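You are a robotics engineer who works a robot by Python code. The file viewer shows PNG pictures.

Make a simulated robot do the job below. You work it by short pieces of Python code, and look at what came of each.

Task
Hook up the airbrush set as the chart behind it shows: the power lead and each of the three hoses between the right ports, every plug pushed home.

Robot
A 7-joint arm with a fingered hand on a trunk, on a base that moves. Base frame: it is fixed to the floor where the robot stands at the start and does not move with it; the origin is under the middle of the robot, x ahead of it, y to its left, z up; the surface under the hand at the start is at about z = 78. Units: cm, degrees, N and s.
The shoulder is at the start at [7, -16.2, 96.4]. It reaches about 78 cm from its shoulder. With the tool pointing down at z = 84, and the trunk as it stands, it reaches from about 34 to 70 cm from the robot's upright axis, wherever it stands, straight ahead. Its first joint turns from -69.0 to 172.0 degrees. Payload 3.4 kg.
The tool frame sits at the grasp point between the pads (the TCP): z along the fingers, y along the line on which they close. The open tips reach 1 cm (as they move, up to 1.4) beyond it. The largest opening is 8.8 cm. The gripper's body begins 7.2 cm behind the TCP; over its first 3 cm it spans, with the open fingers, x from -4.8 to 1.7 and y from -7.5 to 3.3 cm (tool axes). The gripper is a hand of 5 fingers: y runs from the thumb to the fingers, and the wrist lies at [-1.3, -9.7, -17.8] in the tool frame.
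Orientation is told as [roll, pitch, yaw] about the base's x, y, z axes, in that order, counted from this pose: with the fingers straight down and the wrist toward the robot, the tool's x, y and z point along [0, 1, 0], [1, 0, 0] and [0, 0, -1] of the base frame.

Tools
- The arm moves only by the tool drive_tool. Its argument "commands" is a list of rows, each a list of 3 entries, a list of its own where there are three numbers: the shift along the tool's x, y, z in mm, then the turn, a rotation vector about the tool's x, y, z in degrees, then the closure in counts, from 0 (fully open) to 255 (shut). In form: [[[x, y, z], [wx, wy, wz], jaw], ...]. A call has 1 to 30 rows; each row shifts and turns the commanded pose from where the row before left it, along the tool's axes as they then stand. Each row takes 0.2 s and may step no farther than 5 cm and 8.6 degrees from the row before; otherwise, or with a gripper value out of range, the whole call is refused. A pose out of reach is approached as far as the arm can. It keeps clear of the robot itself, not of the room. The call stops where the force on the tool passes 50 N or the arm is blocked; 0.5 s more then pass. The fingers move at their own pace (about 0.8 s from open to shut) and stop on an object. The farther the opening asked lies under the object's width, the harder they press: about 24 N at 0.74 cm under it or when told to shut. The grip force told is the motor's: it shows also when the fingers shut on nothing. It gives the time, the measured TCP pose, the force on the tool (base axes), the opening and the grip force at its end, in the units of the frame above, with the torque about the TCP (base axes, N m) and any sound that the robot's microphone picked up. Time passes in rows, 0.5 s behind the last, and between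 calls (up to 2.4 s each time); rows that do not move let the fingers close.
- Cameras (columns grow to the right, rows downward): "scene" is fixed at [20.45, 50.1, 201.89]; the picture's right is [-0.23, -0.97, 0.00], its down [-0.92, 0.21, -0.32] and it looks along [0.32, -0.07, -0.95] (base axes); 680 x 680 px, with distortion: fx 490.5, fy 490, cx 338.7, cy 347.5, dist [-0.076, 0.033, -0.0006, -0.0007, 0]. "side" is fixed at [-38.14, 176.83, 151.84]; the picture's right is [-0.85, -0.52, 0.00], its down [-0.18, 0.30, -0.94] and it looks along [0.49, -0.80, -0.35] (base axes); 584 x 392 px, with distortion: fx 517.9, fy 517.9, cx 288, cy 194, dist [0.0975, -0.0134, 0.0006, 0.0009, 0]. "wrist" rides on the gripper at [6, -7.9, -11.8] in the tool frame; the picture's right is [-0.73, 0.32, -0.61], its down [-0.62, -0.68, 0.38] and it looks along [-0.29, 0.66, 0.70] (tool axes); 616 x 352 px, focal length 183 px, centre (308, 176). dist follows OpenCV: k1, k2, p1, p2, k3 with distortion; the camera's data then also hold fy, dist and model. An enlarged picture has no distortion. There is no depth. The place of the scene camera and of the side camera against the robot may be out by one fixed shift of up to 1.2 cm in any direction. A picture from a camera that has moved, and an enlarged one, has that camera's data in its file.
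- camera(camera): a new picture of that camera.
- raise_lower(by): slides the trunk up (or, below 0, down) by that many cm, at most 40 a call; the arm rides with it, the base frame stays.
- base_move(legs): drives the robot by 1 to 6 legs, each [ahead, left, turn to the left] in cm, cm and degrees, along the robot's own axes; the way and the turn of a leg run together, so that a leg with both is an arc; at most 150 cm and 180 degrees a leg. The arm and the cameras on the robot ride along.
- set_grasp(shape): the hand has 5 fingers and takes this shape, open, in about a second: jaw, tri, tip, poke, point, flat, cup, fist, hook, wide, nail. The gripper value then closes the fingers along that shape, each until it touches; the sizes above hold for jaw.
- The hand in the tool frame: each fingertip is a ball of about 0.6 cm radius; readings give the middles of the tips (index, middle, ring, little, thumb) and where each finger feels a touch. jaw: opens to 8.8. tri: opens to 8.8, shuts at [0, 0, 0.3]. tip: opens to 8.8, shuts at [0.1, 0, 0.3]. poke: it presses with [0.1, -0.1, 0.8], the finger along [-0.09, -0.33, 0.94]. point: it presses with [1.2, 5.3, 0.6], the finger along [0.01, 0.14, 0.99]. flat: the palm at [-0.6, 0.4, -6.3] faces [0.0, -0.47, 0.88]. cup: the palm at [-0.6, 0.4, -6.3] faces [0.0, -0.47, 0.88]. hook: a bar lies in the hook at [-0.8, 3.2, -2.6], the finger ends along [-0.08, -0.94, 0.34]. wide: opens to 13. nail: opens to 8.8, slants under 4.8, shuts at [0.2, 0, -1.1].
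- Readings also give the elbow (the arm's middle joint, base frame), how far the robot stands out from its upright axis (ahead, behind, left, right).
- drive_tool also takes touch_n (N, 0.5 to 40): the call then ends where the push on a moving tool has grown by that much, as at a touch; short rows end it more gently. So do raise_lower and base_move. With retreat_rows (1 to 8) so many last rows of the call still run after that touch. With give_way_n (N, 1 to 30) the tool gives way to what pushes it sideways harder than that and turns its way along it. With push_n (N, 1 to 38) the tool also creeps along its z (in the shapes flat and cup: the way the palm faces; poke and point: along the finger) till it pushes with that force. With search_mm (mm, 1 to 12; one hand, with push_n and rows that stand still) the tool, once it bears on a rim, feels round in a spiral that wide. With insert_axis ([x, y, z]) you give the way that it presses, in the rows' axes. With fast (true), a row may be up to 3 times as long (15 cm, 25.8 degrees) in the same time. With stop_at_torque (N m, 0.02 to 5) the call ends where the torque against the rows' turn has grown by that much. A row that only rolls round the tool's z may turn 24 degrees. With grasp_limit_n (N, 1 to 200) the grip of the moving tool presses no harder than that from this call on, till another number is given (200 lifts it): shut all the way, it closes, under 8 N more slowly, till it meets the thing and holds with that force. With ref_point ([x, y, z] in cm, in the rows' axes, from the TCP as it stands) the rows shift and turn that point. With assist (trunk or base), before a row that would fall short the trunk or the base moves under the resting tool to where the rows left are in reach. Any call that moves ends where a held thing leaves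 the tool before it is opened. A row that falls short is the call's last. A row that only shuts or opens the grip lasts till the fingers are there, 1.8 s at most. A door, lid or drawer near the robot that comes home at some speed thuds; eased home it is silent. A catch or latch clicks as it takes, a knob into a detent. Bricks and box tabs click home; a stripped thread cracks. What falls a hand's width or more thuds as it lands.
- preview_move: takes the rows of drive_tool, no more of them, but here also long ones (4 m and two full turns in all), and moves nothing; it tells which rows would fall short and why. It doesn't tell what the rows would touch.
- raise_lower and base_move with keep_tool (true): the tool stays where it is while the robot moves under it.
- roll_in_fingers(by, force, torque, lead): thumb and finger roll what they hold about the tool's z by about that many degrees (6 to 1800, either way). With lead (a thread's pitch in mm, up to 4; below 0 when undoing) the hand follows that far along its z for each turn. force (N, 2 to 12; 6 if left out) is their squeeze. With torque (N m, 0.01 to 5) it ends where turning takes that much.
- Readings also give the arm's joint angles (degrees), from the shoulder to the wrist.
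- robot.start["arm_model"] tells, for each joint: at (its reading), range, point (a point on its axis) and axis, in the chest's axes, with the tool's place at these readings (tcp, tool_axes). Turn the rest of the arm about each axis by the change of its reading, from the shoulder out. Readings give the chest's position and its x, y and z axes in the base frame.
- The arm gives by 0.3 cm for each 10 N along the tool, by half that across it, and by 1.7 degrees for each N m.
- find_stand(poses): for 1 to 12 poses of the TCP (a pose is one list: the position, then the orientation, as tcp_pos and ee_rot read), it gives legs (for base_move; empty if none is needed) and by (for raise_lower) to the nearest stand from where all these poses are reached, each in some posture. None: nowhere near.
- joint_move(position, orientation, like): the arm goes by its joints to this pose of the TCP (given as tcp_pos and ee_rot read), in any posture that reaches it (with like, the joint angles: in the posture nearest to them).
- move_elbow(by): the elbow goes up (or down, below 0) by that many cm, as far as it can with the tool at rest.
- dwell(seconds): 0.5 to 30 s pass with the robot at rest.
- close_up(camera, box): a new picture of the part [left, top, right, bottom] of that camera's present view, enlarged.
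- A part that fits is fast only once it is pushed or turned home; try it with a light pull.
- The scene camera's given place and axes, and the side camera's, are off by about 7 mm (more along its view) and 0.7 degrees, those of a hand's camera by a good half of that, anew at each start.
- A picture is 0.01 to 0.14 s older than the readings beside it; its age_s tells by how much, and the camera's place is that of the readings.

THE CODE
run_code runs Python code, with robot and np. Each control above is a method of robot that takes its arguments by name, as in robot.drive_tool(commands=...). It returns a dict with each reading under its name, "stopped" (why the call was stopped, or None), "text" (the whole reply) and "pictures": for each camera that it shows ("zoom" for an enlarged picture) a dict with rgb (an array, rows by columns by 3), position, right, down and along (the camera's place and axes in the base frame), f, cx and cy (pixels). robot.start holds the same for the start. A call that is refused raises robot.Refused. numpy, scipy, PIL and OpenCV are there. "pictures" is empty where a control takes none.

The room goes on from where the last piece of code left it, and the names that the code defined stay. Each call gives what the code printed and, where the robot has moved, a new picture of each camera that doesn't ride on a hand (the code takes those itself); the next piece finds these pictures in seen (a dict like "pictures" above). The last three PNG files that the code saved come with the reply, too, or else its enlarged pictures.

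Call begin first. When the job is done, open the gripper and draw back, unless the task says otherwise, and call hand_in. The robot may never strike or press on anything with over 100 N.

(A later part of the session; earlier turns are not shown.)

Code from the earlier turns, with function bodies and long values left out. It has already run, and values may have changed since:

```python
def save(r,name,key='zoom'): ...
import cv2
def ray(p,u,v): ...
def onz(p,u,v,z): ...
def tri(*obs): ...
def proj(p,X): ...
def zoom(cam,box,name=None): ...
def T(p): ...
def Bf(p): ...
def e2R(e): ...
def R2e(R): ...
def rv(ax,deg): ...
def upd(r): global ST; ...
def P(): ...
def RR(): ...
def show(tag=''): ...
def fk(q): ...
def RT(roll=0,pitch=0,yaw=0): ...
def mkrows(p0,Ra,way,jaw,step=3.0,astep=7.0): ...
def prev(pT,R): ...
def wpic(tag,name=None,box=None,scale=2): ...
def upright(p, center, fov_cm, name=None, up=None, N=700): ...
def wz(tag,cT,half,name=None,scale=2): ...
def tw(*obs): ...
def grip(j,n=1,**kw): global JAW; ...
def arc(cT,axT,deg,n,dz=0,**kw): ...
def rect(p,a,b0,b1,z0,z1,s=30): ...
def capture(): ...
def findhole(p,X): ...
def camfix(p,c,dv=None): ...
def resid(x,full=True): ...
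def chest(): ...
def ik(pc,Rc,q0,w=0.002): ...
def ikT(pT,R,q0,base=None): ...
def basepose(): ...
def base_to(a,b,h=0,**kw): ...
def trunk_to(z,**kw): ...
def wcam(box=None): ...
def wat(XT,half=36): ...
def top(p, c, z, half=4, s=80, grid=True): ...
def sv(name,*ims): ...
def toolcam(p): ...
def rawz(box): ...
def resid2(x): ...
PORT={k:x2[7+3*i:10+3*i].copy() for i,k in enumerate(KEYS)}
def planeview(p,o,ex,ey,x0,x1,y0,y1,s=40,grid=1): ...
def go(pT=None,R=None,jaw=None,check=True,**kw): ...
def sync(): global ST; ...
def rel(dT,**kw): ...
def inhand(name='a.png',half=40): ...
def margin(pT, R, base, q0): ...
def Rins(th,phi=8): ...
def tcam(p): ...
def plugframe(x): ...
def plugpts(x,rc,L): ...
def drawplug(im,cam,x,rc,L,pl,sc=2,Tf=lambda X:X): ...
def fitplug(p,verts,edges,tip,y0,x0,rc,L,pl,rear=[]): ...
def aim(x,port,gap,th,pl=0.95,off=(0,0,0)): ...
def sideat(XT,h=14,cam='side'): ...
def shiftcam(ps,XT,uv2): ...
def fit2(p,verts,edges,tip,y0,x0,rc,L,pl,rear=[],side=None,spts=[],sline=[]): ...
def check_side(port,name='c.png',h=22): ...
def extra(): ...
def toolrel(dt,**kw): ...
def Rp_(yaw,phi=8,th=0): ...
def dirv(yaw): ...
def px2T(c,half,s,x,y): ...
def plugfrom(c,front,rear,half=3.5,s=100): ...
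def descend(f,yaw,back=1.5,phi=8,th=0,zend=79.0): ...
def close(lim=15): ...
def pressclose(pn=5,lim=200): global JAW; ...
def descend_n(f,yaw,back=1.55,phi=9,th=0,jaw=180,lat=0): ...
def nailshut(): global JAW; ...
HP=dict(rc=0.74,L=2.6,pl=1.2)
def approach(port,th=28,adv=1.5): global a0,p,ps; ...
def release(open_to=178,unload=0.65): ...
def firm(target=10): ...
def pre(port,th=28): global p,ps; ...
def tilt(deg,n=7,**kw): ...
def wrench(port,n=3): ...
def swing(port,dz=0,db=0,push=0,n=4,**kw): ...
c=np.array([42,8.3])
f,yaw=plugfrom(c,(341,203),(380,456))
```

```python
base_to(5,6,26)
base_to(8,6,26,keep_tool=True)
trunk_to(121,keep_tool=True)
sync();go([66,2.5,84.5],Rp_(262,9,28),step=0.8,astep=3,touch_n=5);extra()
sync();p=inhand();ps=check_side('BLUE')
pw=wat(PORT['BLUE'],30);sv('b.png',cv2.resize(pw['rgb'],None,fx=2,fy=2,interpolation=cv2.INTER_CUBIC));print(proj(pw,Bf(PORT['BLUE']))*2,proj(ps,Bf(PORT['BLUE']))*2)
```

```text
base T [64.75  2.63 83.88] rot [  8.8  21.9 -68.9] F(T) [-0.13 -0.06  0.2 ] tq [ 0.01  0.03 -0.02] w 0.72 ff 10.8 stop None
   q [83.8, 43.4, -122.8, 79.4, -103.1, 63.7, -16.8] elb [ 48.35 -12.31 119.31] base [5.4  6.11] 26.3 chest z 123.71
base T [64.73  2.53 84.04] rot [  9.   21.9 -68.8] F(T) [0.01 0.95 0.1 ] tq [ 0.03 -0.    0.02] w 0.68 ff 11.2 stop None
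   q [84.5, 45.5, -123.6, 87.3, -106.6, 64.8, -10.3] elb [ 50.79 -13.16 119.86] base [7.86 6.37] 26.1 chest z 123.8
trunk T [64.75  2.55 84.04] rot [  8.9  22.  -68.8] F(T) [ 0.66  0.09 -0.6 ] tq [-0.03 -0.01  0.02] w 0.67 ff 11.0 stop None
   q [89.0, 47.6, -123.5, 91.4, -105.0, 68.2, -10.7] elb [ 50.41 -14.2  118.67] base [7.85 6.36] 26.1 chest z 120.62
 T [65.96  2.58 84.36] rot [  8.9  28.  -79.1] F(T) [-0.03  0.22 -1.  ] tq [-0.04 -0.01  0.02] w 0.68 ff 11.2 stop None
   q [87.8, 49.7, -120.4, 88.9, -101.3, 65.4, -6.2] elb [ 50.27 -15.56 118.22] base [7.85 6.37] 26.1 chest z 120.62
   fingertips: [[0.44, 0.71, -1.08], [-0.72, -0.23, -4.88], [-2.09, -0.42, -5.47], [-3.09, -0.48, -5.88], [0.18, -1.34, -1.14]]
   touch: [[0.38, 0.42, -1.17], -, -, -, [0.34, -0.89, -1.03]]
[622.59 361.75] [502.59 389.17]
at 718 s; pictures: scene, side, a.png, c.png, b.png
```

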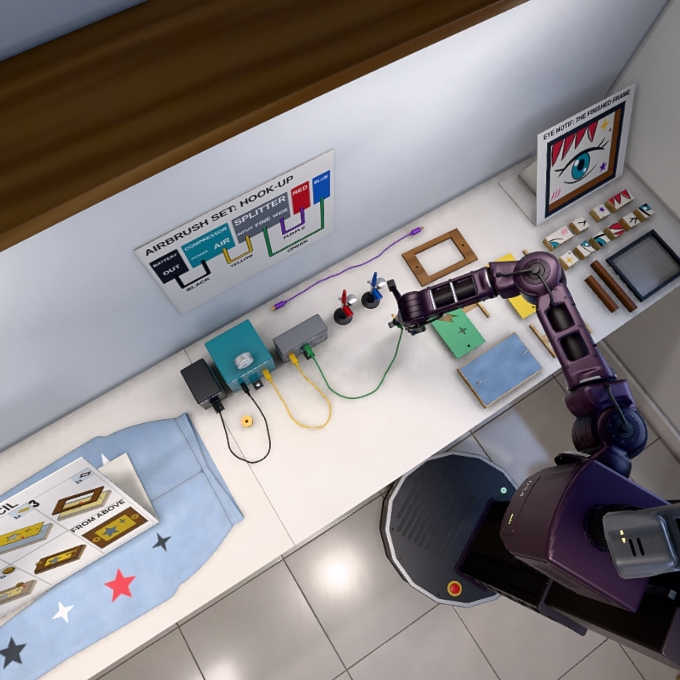

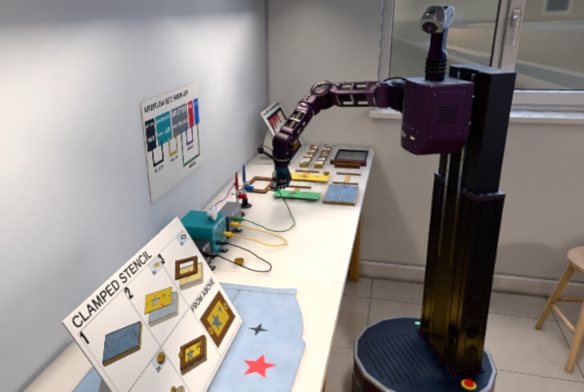

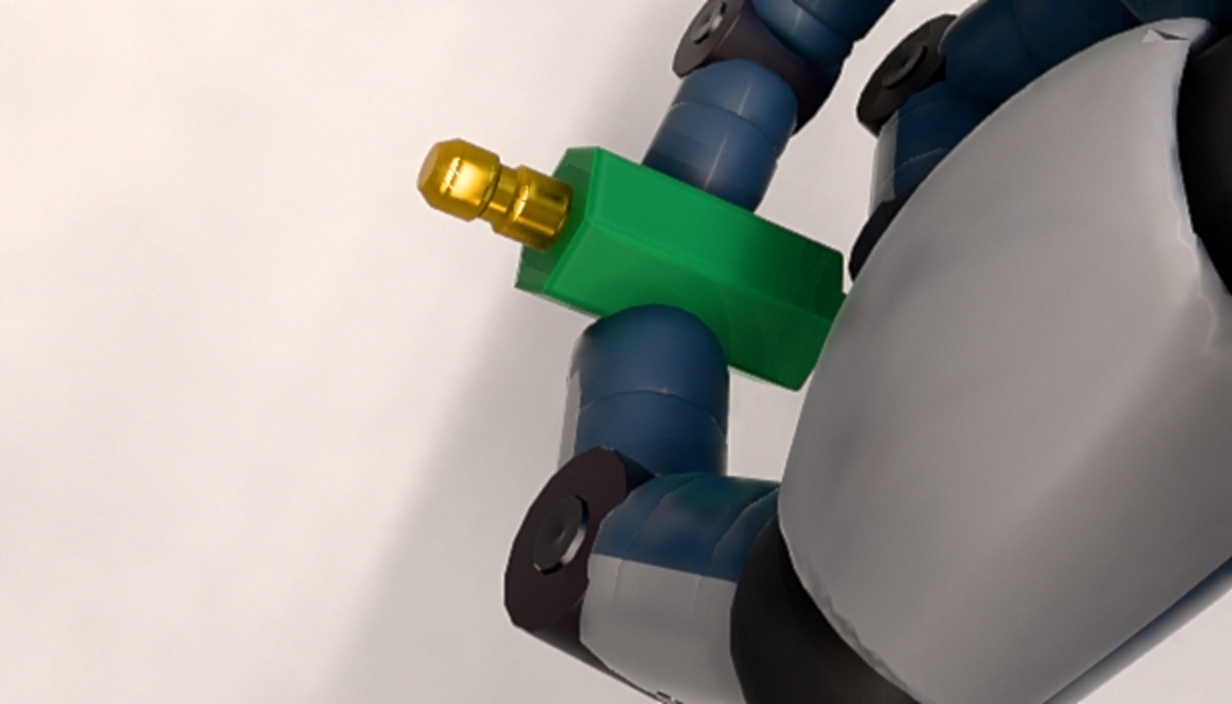

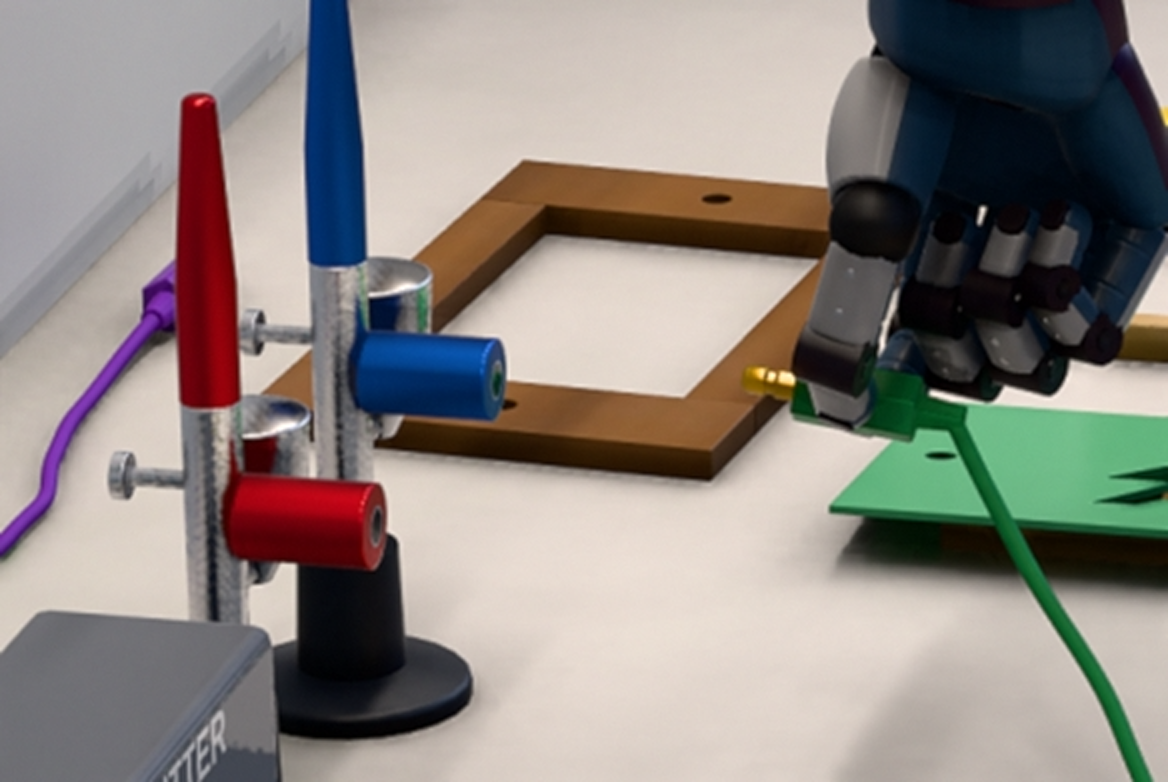

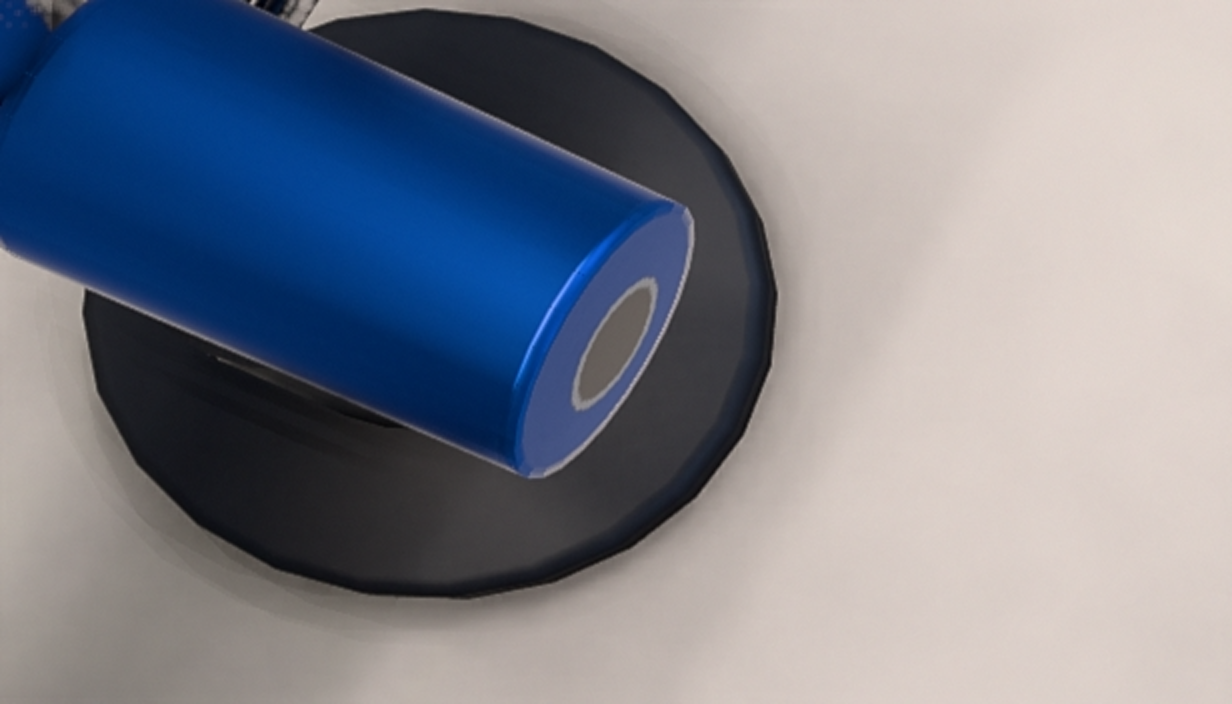

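```python
h=T(onz(pw,614/2,343/2,85.44));print(h,PORT['BLUE'])
PORT['BLUE']=np.array([73.95,0.7*h[1]+0.3*2.28,85.44])
obs=dict(verts=[(598,148),(587,217),(546,292),(515,287),(524,244),(566,150)],edges=[(700,191),(790,230),(590,312),(760,376),(700,266),(780,300)],tip=(429,166),rear=[(842,252),(797,389)])
XP=fit2(p,y0=-0.24,x0=[1.6,-0.4,-1,-10,5],**HP,**obs,side=shiftcam(ps,PORT['BLUE'],(497,379)),sline=[(758,380),(945,416)])
```

```text
[74.04  2.2  85.44] [73.95  2.28 85.44]
side shift cm [-0.13 -0.2 ]
fit [  1.51  -0.51  -0.93 -12.06   6.52  14.01] cost 25.8 tip(T) [68.55  2.22 85.9 ] dir [0.99 0.03 0.13]
at 718 s; pictures: b.png
```

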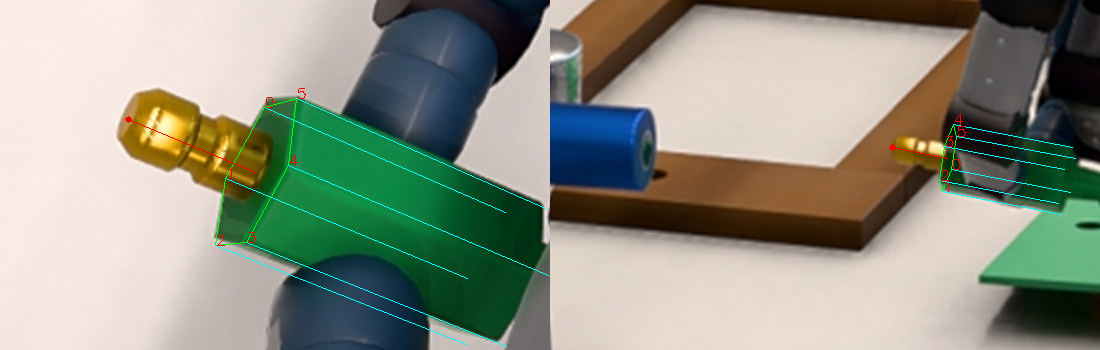

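```python
pT,R=aim(XP,'BLUE',-1.2,28,pl=1.2);print('cam at home',pT+T(R@np.array([6,-7.9,-11.8])))
pre('BLUE')
p2=sideat([75,3,92],35);sv('b.png',cv2.resize(p2['rgb'],None,fx=1.5,fy=1.5))
```

```text
cam at home [78.62  2.55 98.52]
[69.28  2.57 84.38]
 T [69.27  2.81 84.4 ] rot [  0.3  27.8 -84.3] F(T) [-0.29 -0.85  0.7 ] tq [ 0.02  0.05 -0.03] w 0.68 ff 10.8 stop None
   q [84.7, 44.4, -116.1, 70.0, -87.6, 68.9, -23.7] elb [ 50.75 -12.38 117.15] base [7.85 6.37] 26.1 chest z 120.63
   fingertips: [[0.44, 0.71, -1.08], [-0.72, -0.23, -4.88], [-2.09, -0.42, -5.47], [-3.09, -0.48, -5.88], [0.18, -1.34, -1.14]]
   touch: [[0.36, 0.38, -1.2], -, -, -, [0.34, -0.86, -1.13]]
at 719 s; pictures: scene, side, a.png, c.png, b.png
```

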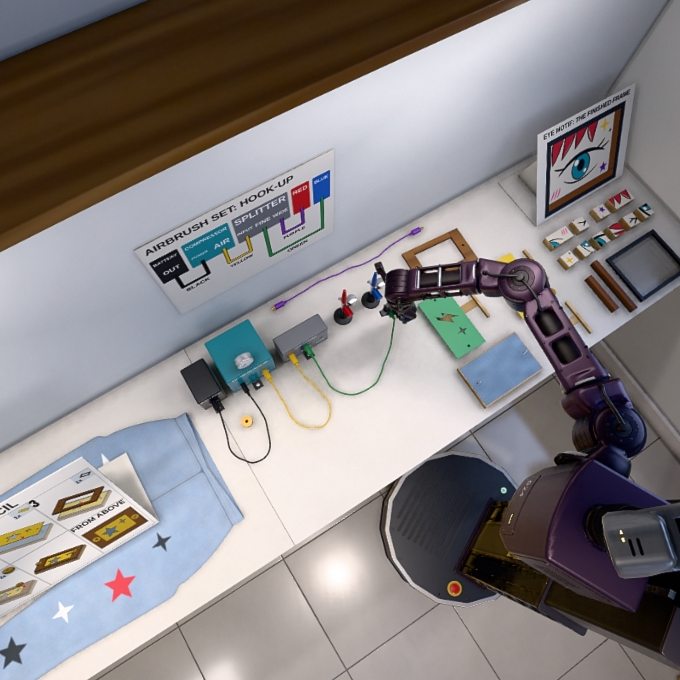

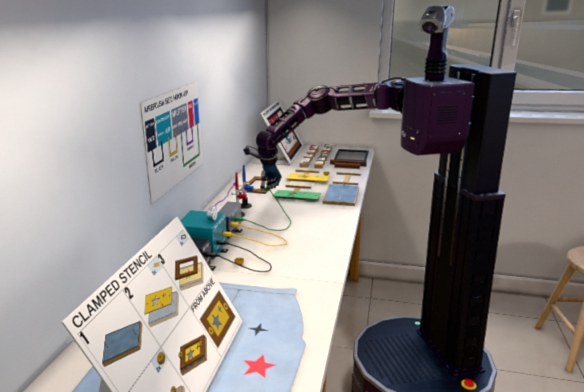

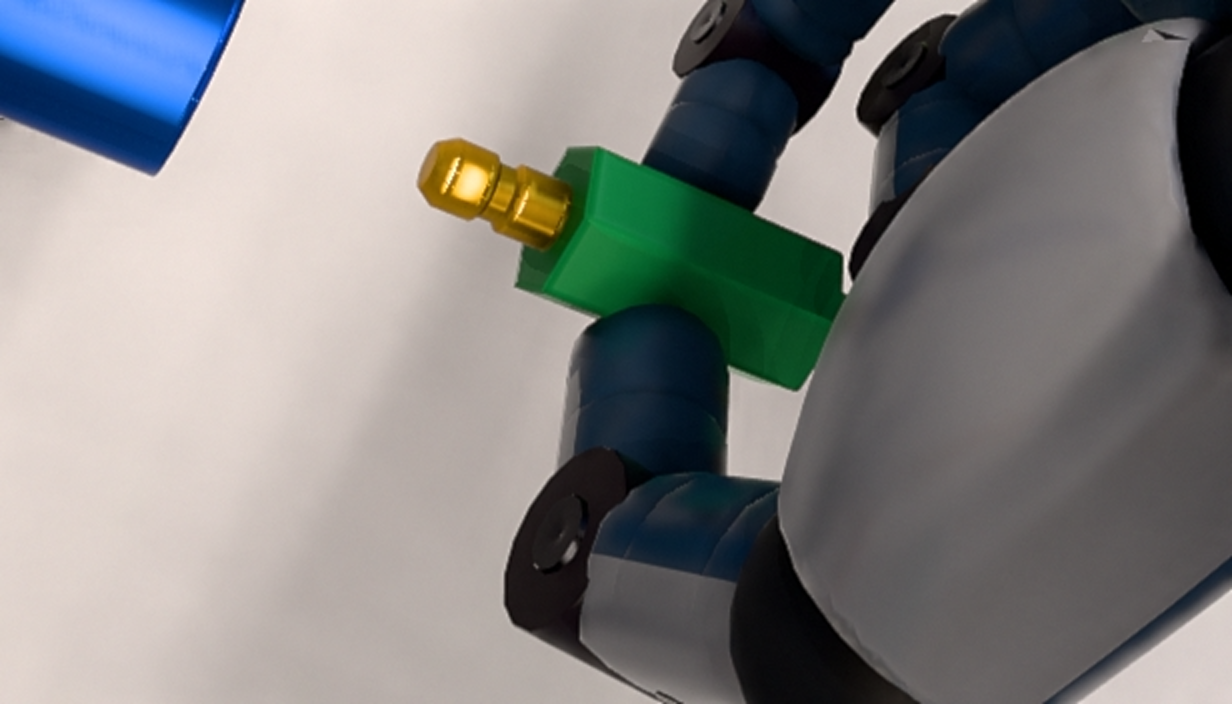

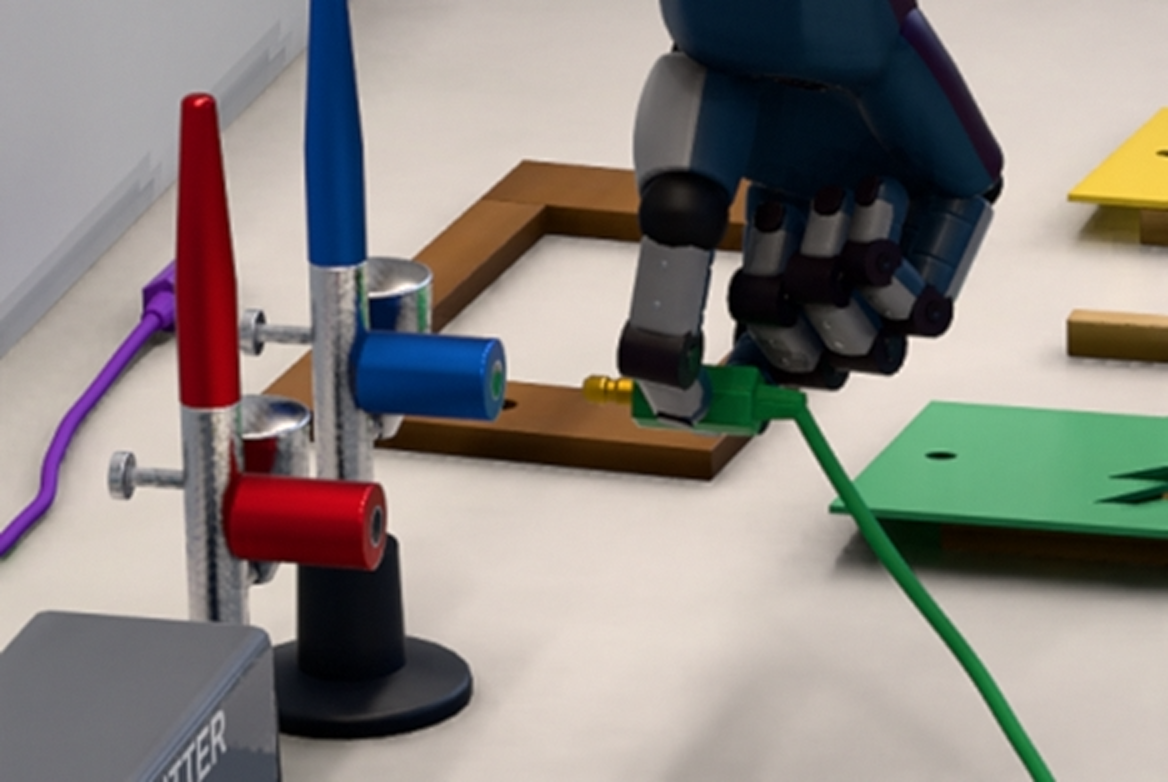

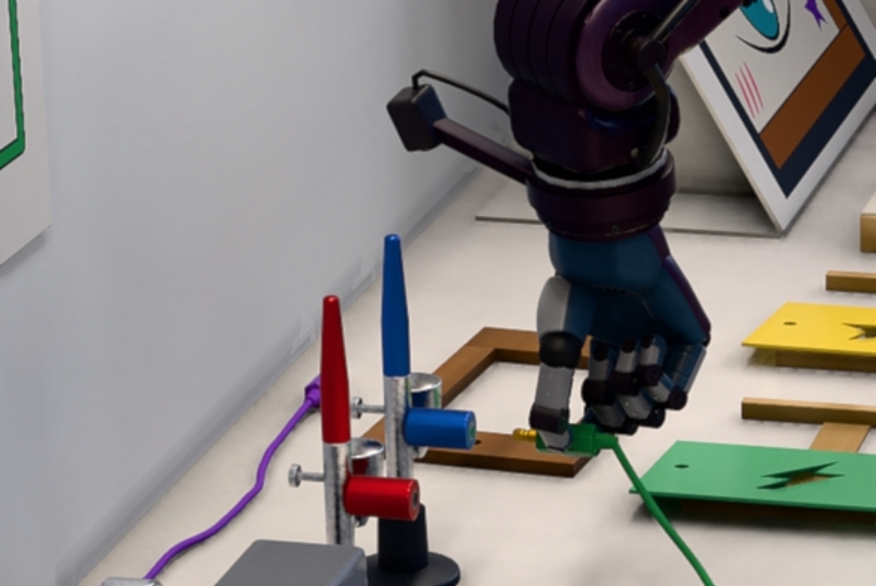

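```python
XP=fit2(p,y0=-0.24,x0=list(XP[:5]),**HP,**obs,side=shiftcam(ps,PORT['BLUE'],(497,379)),sline=[(598,389),(785,403)])
print(proj(p,Bf(PORT['BLUE']))*2,proj(p,Bf(PORT['BLUE']+[0.1,0.9,0]))*2)
approach('BLUE')
```

```text
side shift cm [-0.13 -0.2 ]
fit [  1.51  -0.51  -0.94 -12.02   6.59  14.01] cost 25.8 tip(T) [71.95  2.4  85.45] dir [1. 0. 0.]
[207.4   55.31] [144.6  156.07]
[70.78  2.57 84.36]
 T [70.54  2.47 84.25] rot [  0.4  28.3 -84.8] F(T) [-0.04 -0.41  0.1 ] tq [ 0.    0.   -0.01] w 0.68 ff 10.8 stop None
   q [83.6, 43.0, -115.1, 64.6, -86.0, 69.0, -27.3] elb [ 51.05 -11.68 116.64] base [7.85 6.37] 26.1 chest z 120.63
at [-0.07 -0.03 -0.1 ]
 T [70.79  2.49 84.23] rot [  0.4  28.3 -84.8] F(T) [0.64 0.31 0.8 ] tq [-0.   -0.04  0.03] w 0.68 ff 11.1 stop None
   q [83.6, 42.7, -115.0, 63.8, -85.8, 69.1, -27.8] elb [ 51.01 -11.72 116.49] base [7.85 6.37] 26.1 chest z 120.62
 T [71.58  2.62 84.43] rot [  0.5  28.3 -84.7] F(T) [-2.55  0.88 -0.3 ] tq [ 0.07 -0.09 -0.03] w 0.73 ff 11.0 stop stopped in row 12: the force on the tool changed by as much as was asked; the commanded pose now lies on the row's line, as far along as the tool got
   q [82.9, 41.3, -114.3, 60.1, -85.0, 69.5, -30.2] elb [ 51.05 -10.84 116.19] base [7.85 6.37] 26.1 chest z 120.63
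   fingertips: [[0.44, 0.71, -1.08], [-0.72, -0.23, -4.88], [-2.09, -0.42, -5.47], [-3.09, -0.48, -5.88], [0.18, -1.29, -1.21]]
   touch: [[0.42, 0.42, -1.01], -, -, -, [0.33, -0.91, -1.1]]
   stopped in row 12: the force on the tool changed by as much as was asked; the commanded pose now lies on the row's line, as far along as the tool got
adv 0.8697275164411167
at 725 s; pictures: scene, side, b.png, a.png, c.png
```

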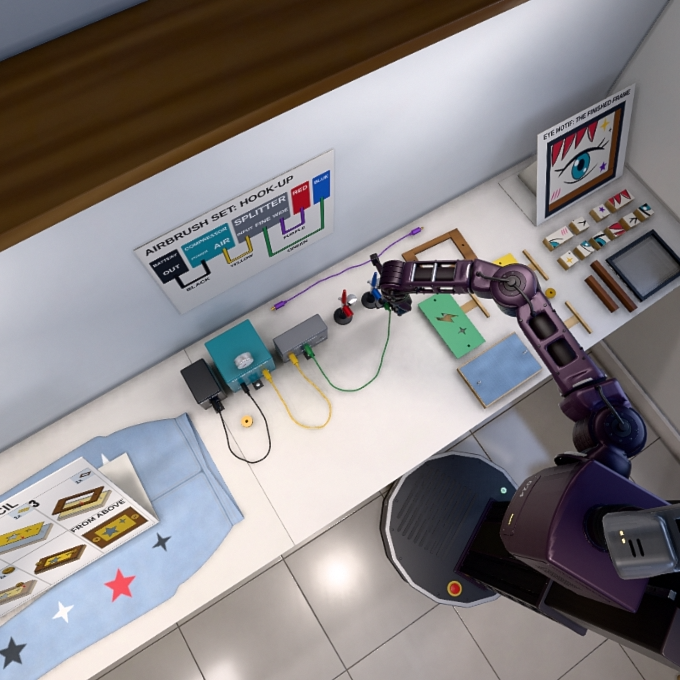

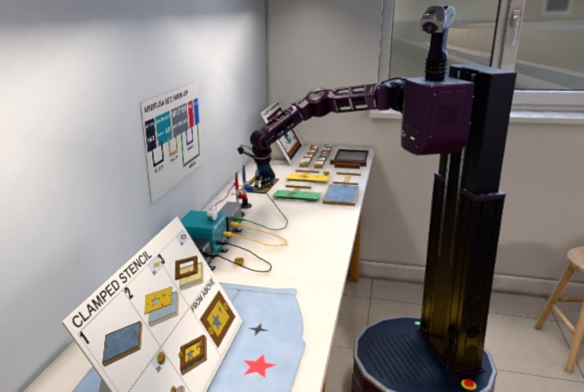

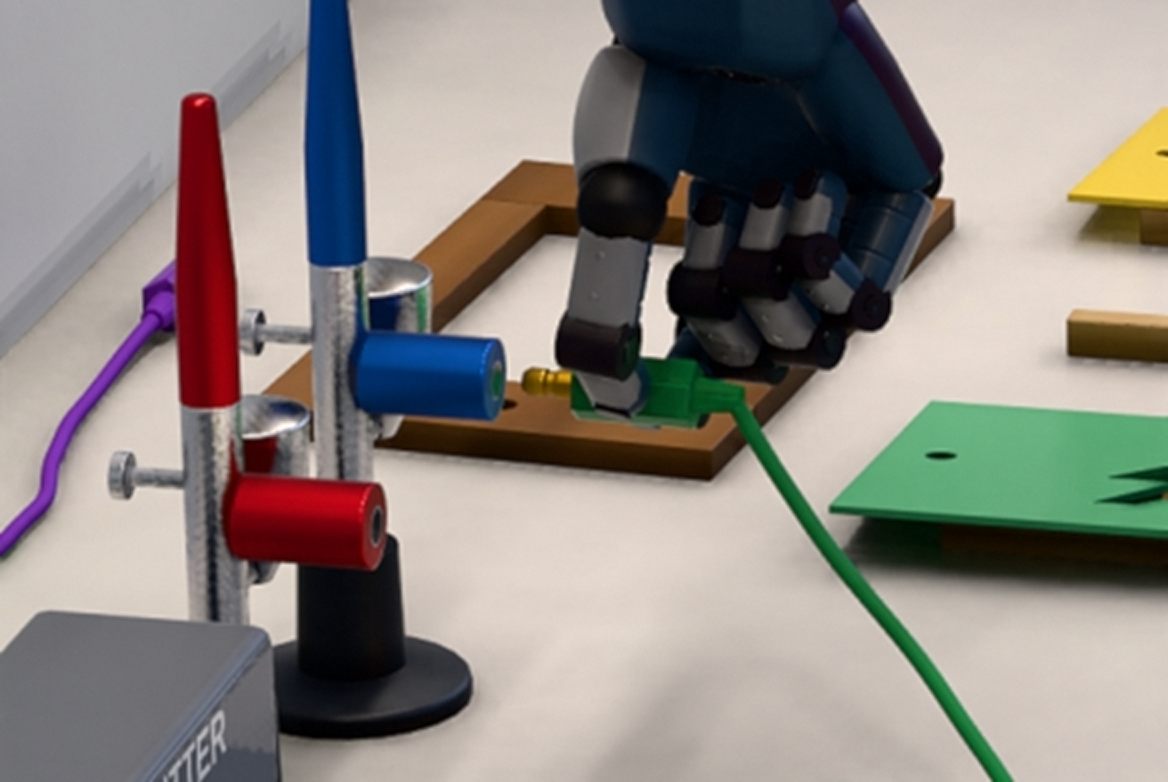

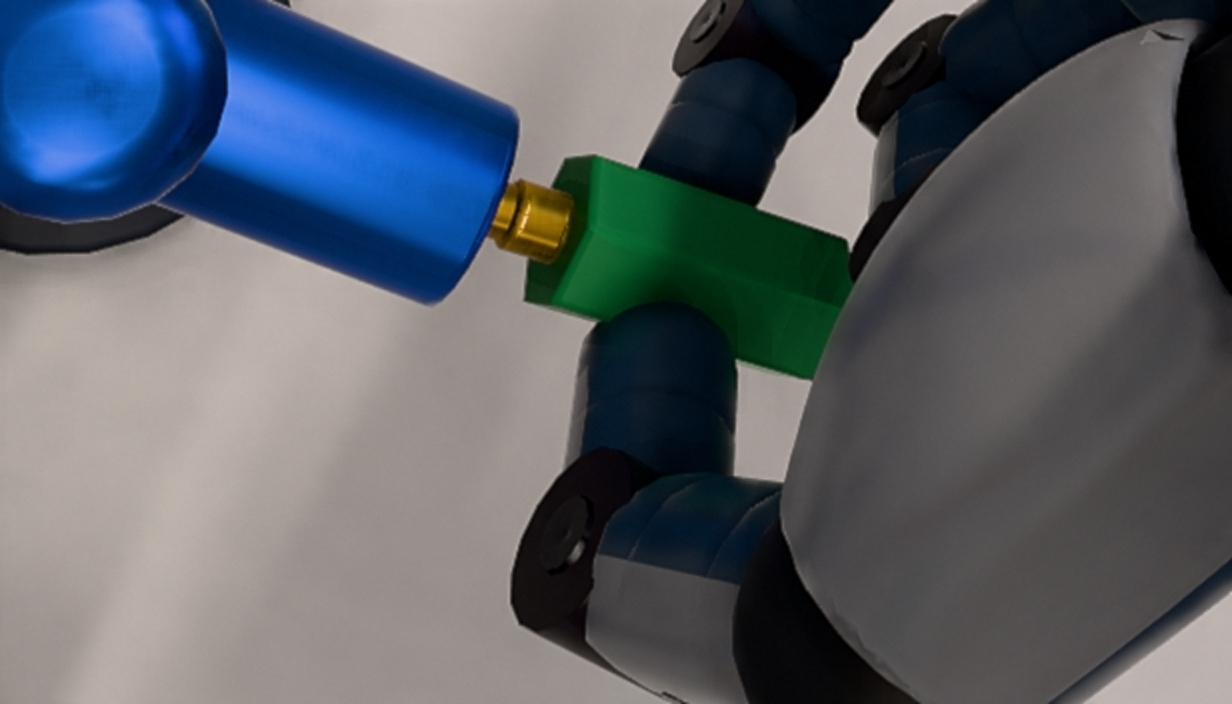

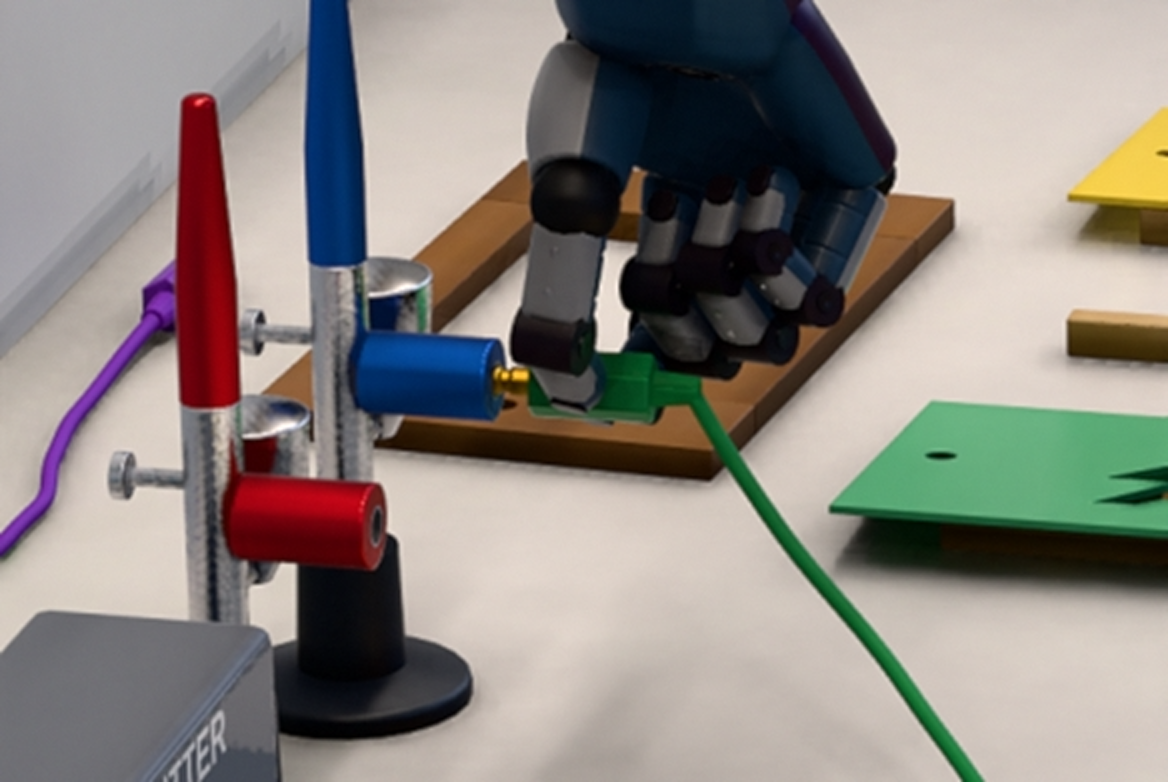

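```python
grip(255,4,grasp_limit_n=24)
swing('BLUE',dz=-5)
wrench('BLUE')
p=inhand();ps=check_side('BLUE')
```

```text
T [71.82  2.6  84.46] rot [  0.6  28.3 -84.6] F(T) [-2.67  1.45  1.3 ] tq [-0.01 -0.05  0.05] w 0.62 ff 24.1 stop None
   q [82.9, 41.2, -114.3, 60.0, -85.0, 69.5, -30.2] elb [ 51.05 -10.84 116.19] base [7.85 6.37] 26.1 chest z 120.63
   mean force: [-2.55, 1.29, 0.81]
   fingertips: [[0.28, 0.7, -1.12], [-0.69, -0.25, -4.97], [-2.09, -0.42, -5.47], [-3.09, -0.48, -5.88], [0.18, -1.29, -1.21]]
   touch: [[0.14, 0.41, -1.08], -, -, -, [0.16, -0.87, -1.15]]
 T [71.61  2.79 84.52] rot [  0.1  28.3 -89.6] F(T) [-2.04  1.76  2.1 ] tq [-0.05 -0.02  0.06] w 0.58 ff 24.0 stop None
   q [82.8, 40.7, -113.9, 58.9, -83.9, 70.5, -26.5] elb [ 51.15 -10.55 116.37] base [7.85 6.37] 26.1 chest z 120.66
   mean force: [-2.52, 1.99, 0.77]
   fingertips: [[0.28, 0.7, -1.12], [-0.69, -0.25, -4.97], [-2.09, -0.42, -5.47], [-3.09, -0.48, -5.88], [0.09, -1.33, -1.22]]
   touch: [[0.21, 0.41, -1.04], -, -, -, [0.16, -0.84, -1.07]]
F [-1.77  2.65  1.11] couple [0.011, 0.009, 0.008]
at 728 s; pictures: scene, side, a.png, c.png
```

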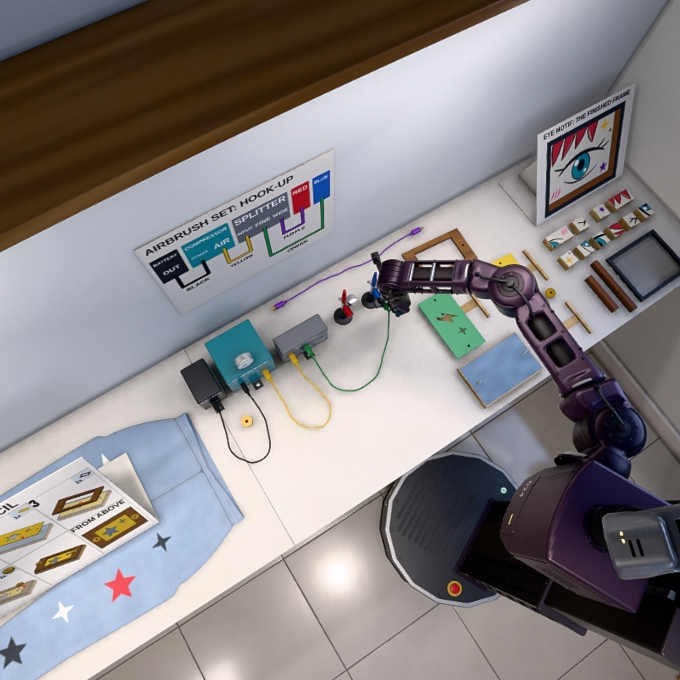

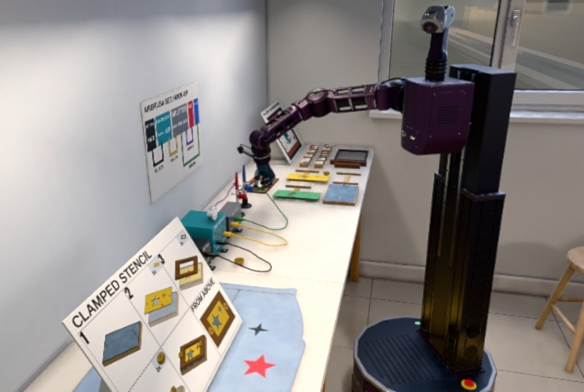

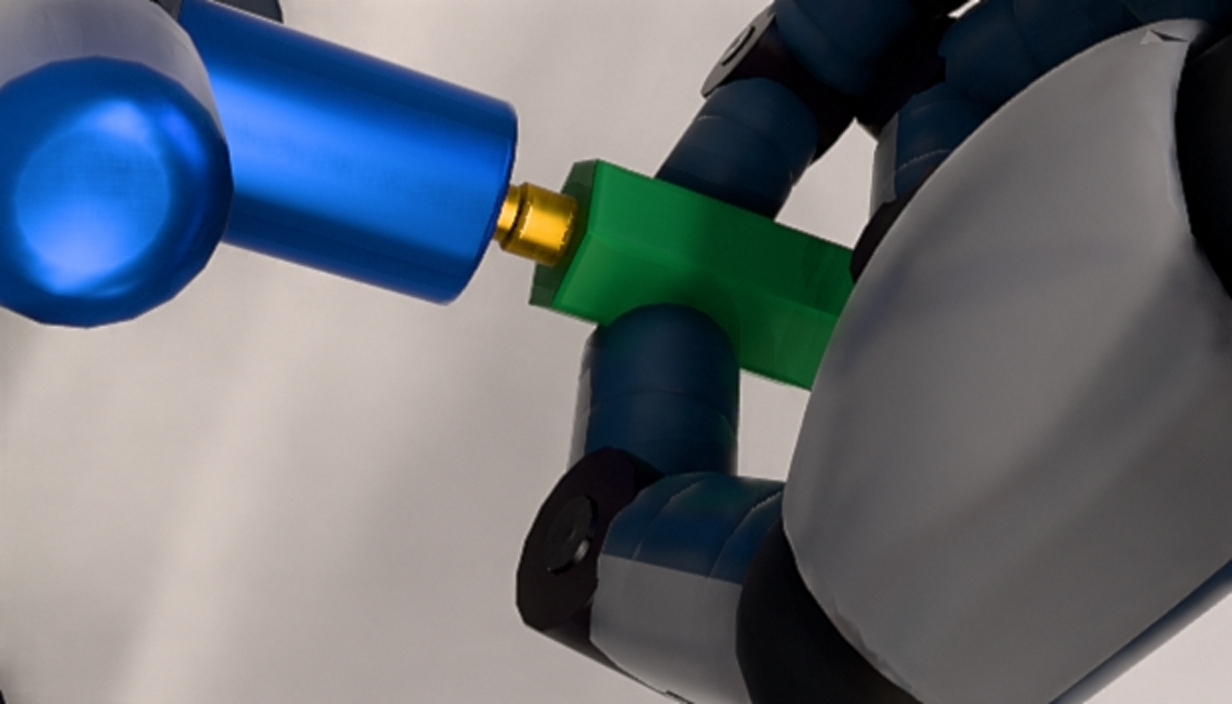

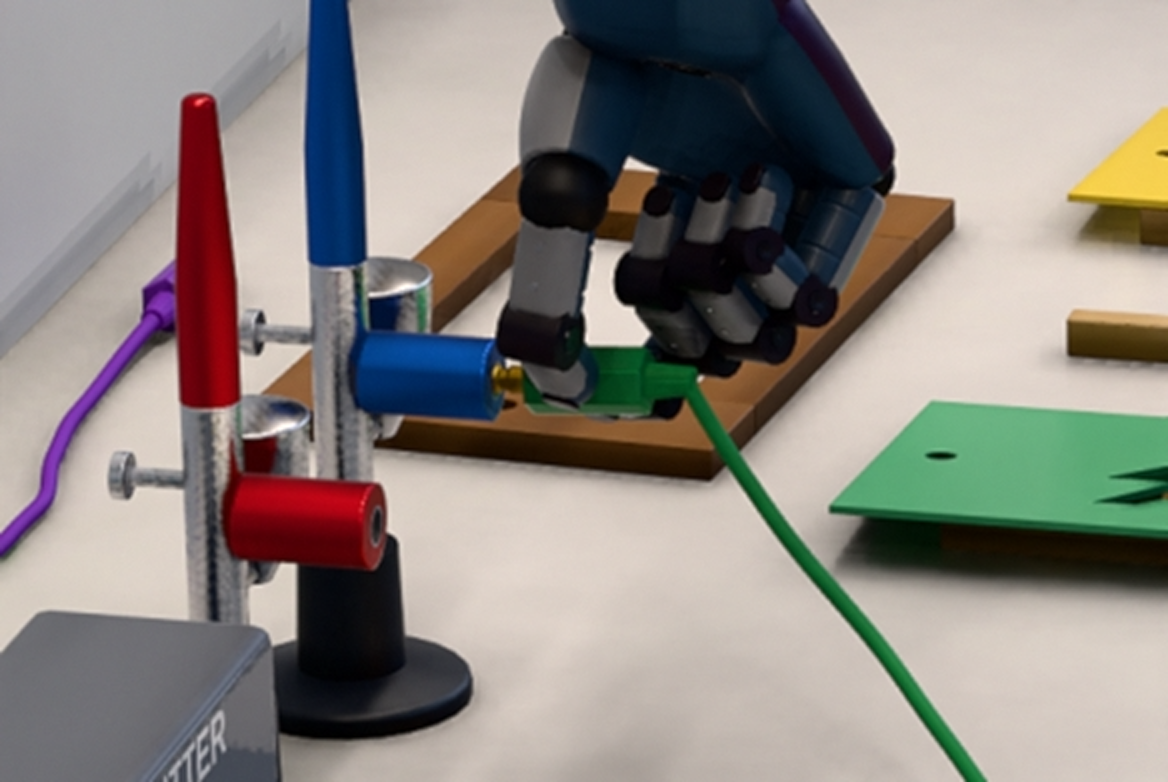

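```python
rel([0,0.05,-0.13],step=0.05)
rel([0.9,0,0],step=0.1,touch_n=10,hold=2);extra()
wrench('BLUE')
p=inhand();ps=check_side('BLUE')
```

```text
T [71.7   2.87 84.34] rot [  0.1  28.3 -89.6] F(T) [-1.69  2.17  0.6 ] tq [-0.03 -0.11  0.04] w 0.58 ff 24.1 stop None
   q [82.6, 40.4, -113.8, 58.4, -83.8, 70.4, -26.6] elb [ 51.5  -10.43 116.18] base [7.85 6.37] 26.1 chest z 120.66
 T [72.4   2.82 84.26] rot [  0.2  28.2 -89.7] F(T) [-8.73  2.58  0.1 ] tq [ 0.01 -0.15 -0.01] w 0.58 ff 23.8 stop None
   q [81.9, 39.2, -113.4, 55.1, -83.1, 70.8, -28.7] elb [ 51.43 -10.11 115.94] base [7.84 6.36] 26.1 chest z 120.55
   mean force: [-9.52, -2.16, 0.75]
   fingertips: [[0.28, 0.7, -1.12], [-0.69, -0.25, -4.97], [-2.09, -0.42, -5.47], [-3.09, -0.48, -5.88], [-0.01, -1.24, -1.25]]
   touch: [[0.18, 0.45, -1.09], -, -, -, [0.14, -0.88, -1.08]]
F [-9.73  1.33  0.88] couple [0.003, 0.017, 0.025]
at 733 s; pictures: scene, side, a.png, c.png
```

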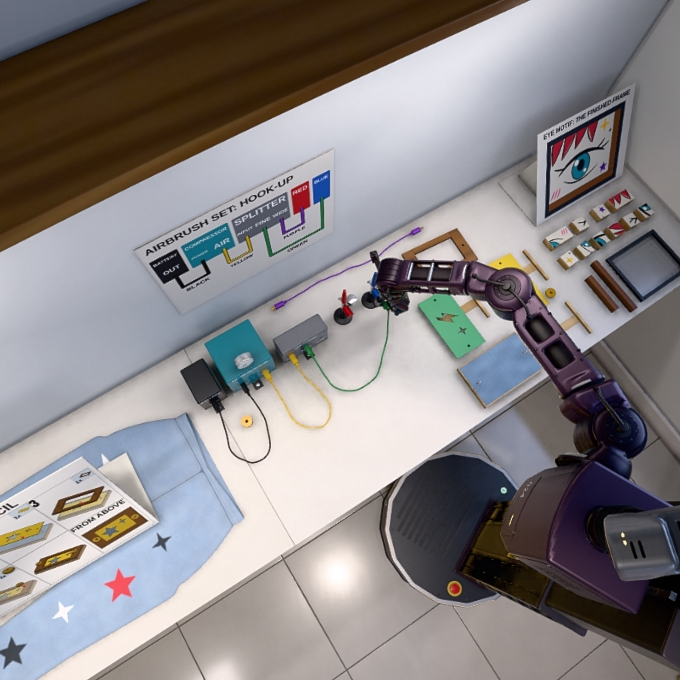

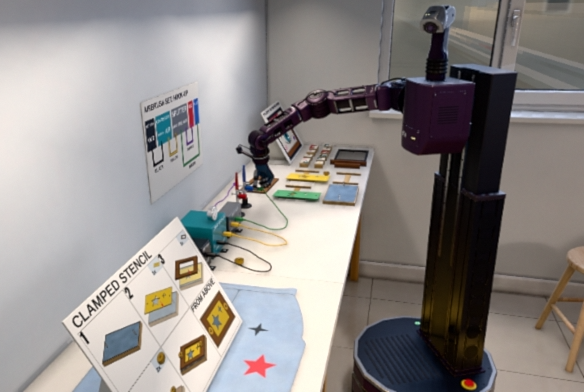

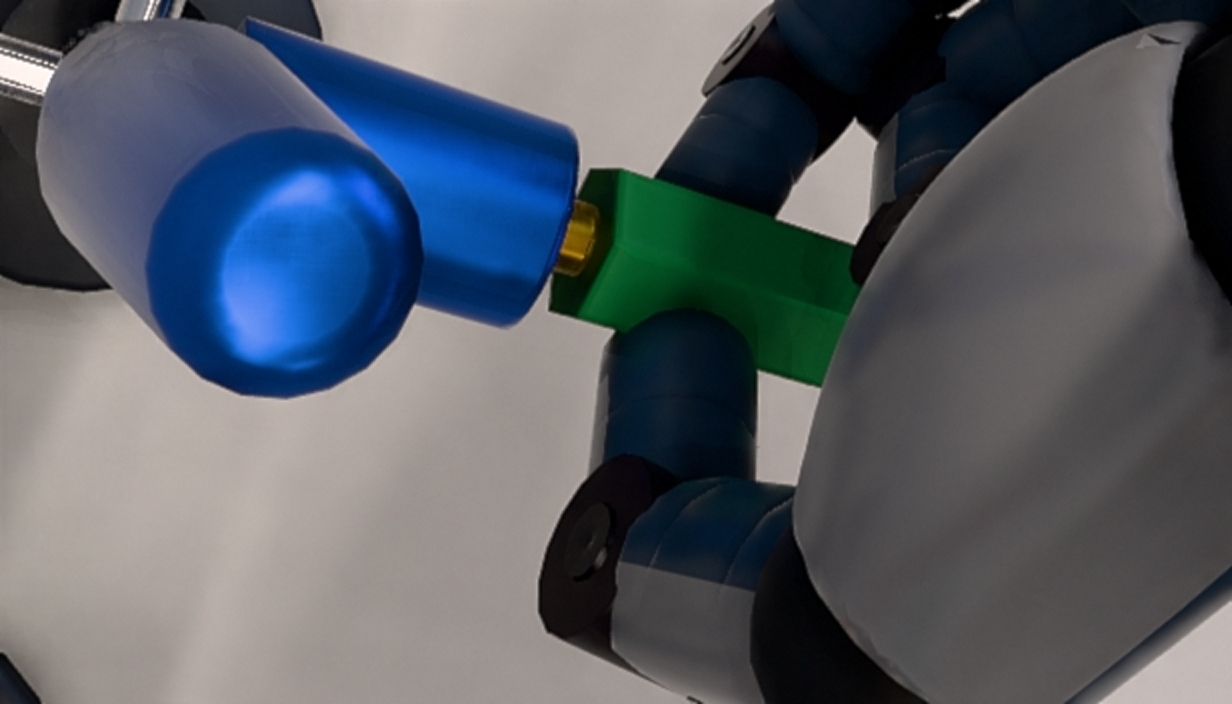

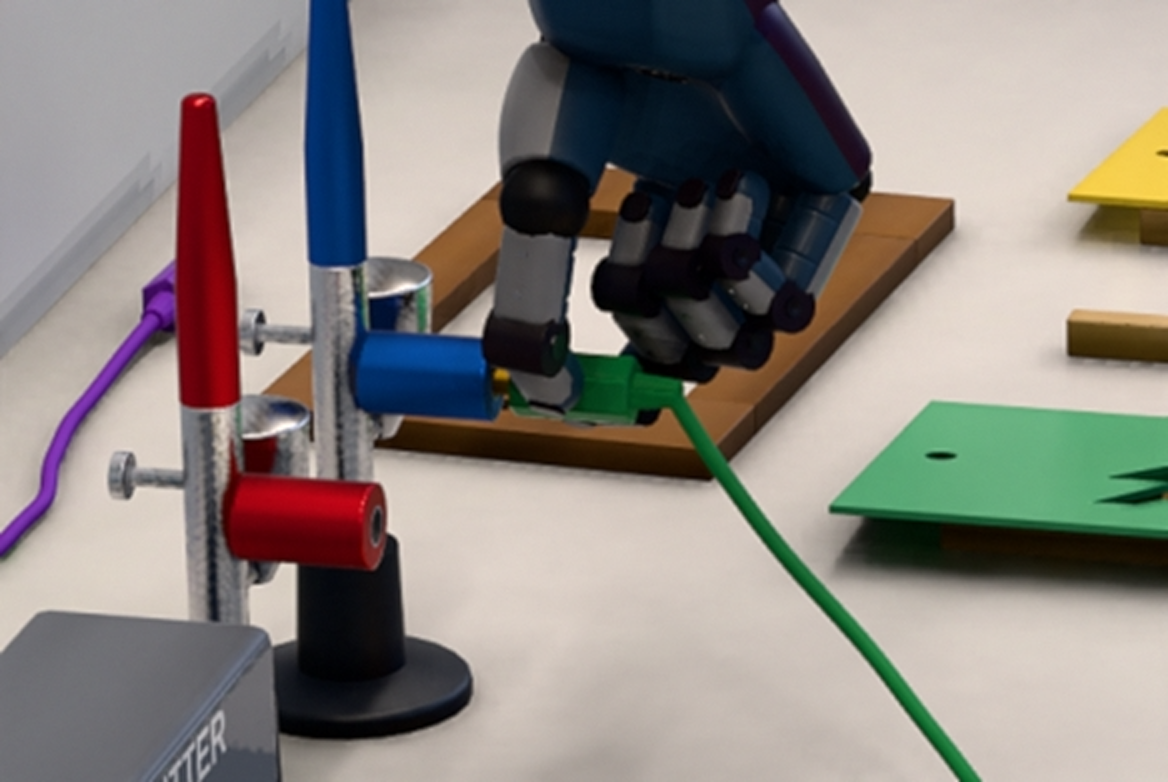

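```python
rel([0.9,0.03,0],step=0.1,touch_n=10,hold=2);extra()
wrench('BLUE')
p=inhand();ps=check_side('BLUE')
```

```text
T [73.13  2.75 84.35] rot [  0.   28.1 -89.9] F(T) [-14.09   1.47   2.1 ] tq [-0.01 -0.11 -0.12] w 0.52 ff 24.5 stop None
   q [81.0, 37.2, -112.6, 50.0, -82.0, 71.5, -31.8] elb [ 51.31  -8.95 115.6 ] base [7.84 6.36] 26.1 chest z 120.61
   mean force: [-15.61, -4.24, 1.47]
   fingertips: [[0.28, 0.7, -1.12], [-0.69, -0.25, -4.97], [-2.09, -0.42, -5.47], [-3.09, -0.48, -5.88], [-0.41, -1.13, -1.26]]
   touch: [[0.15, 0.48, -1.14], -, -, -, [-0.22, -0.86, -1.22]]
   heard: snap
F [-13.78   0.81   1.29] couple [0.005, 0.029, -0.047]
at 737 s; pictures: scene, side, a.png, c.png
```

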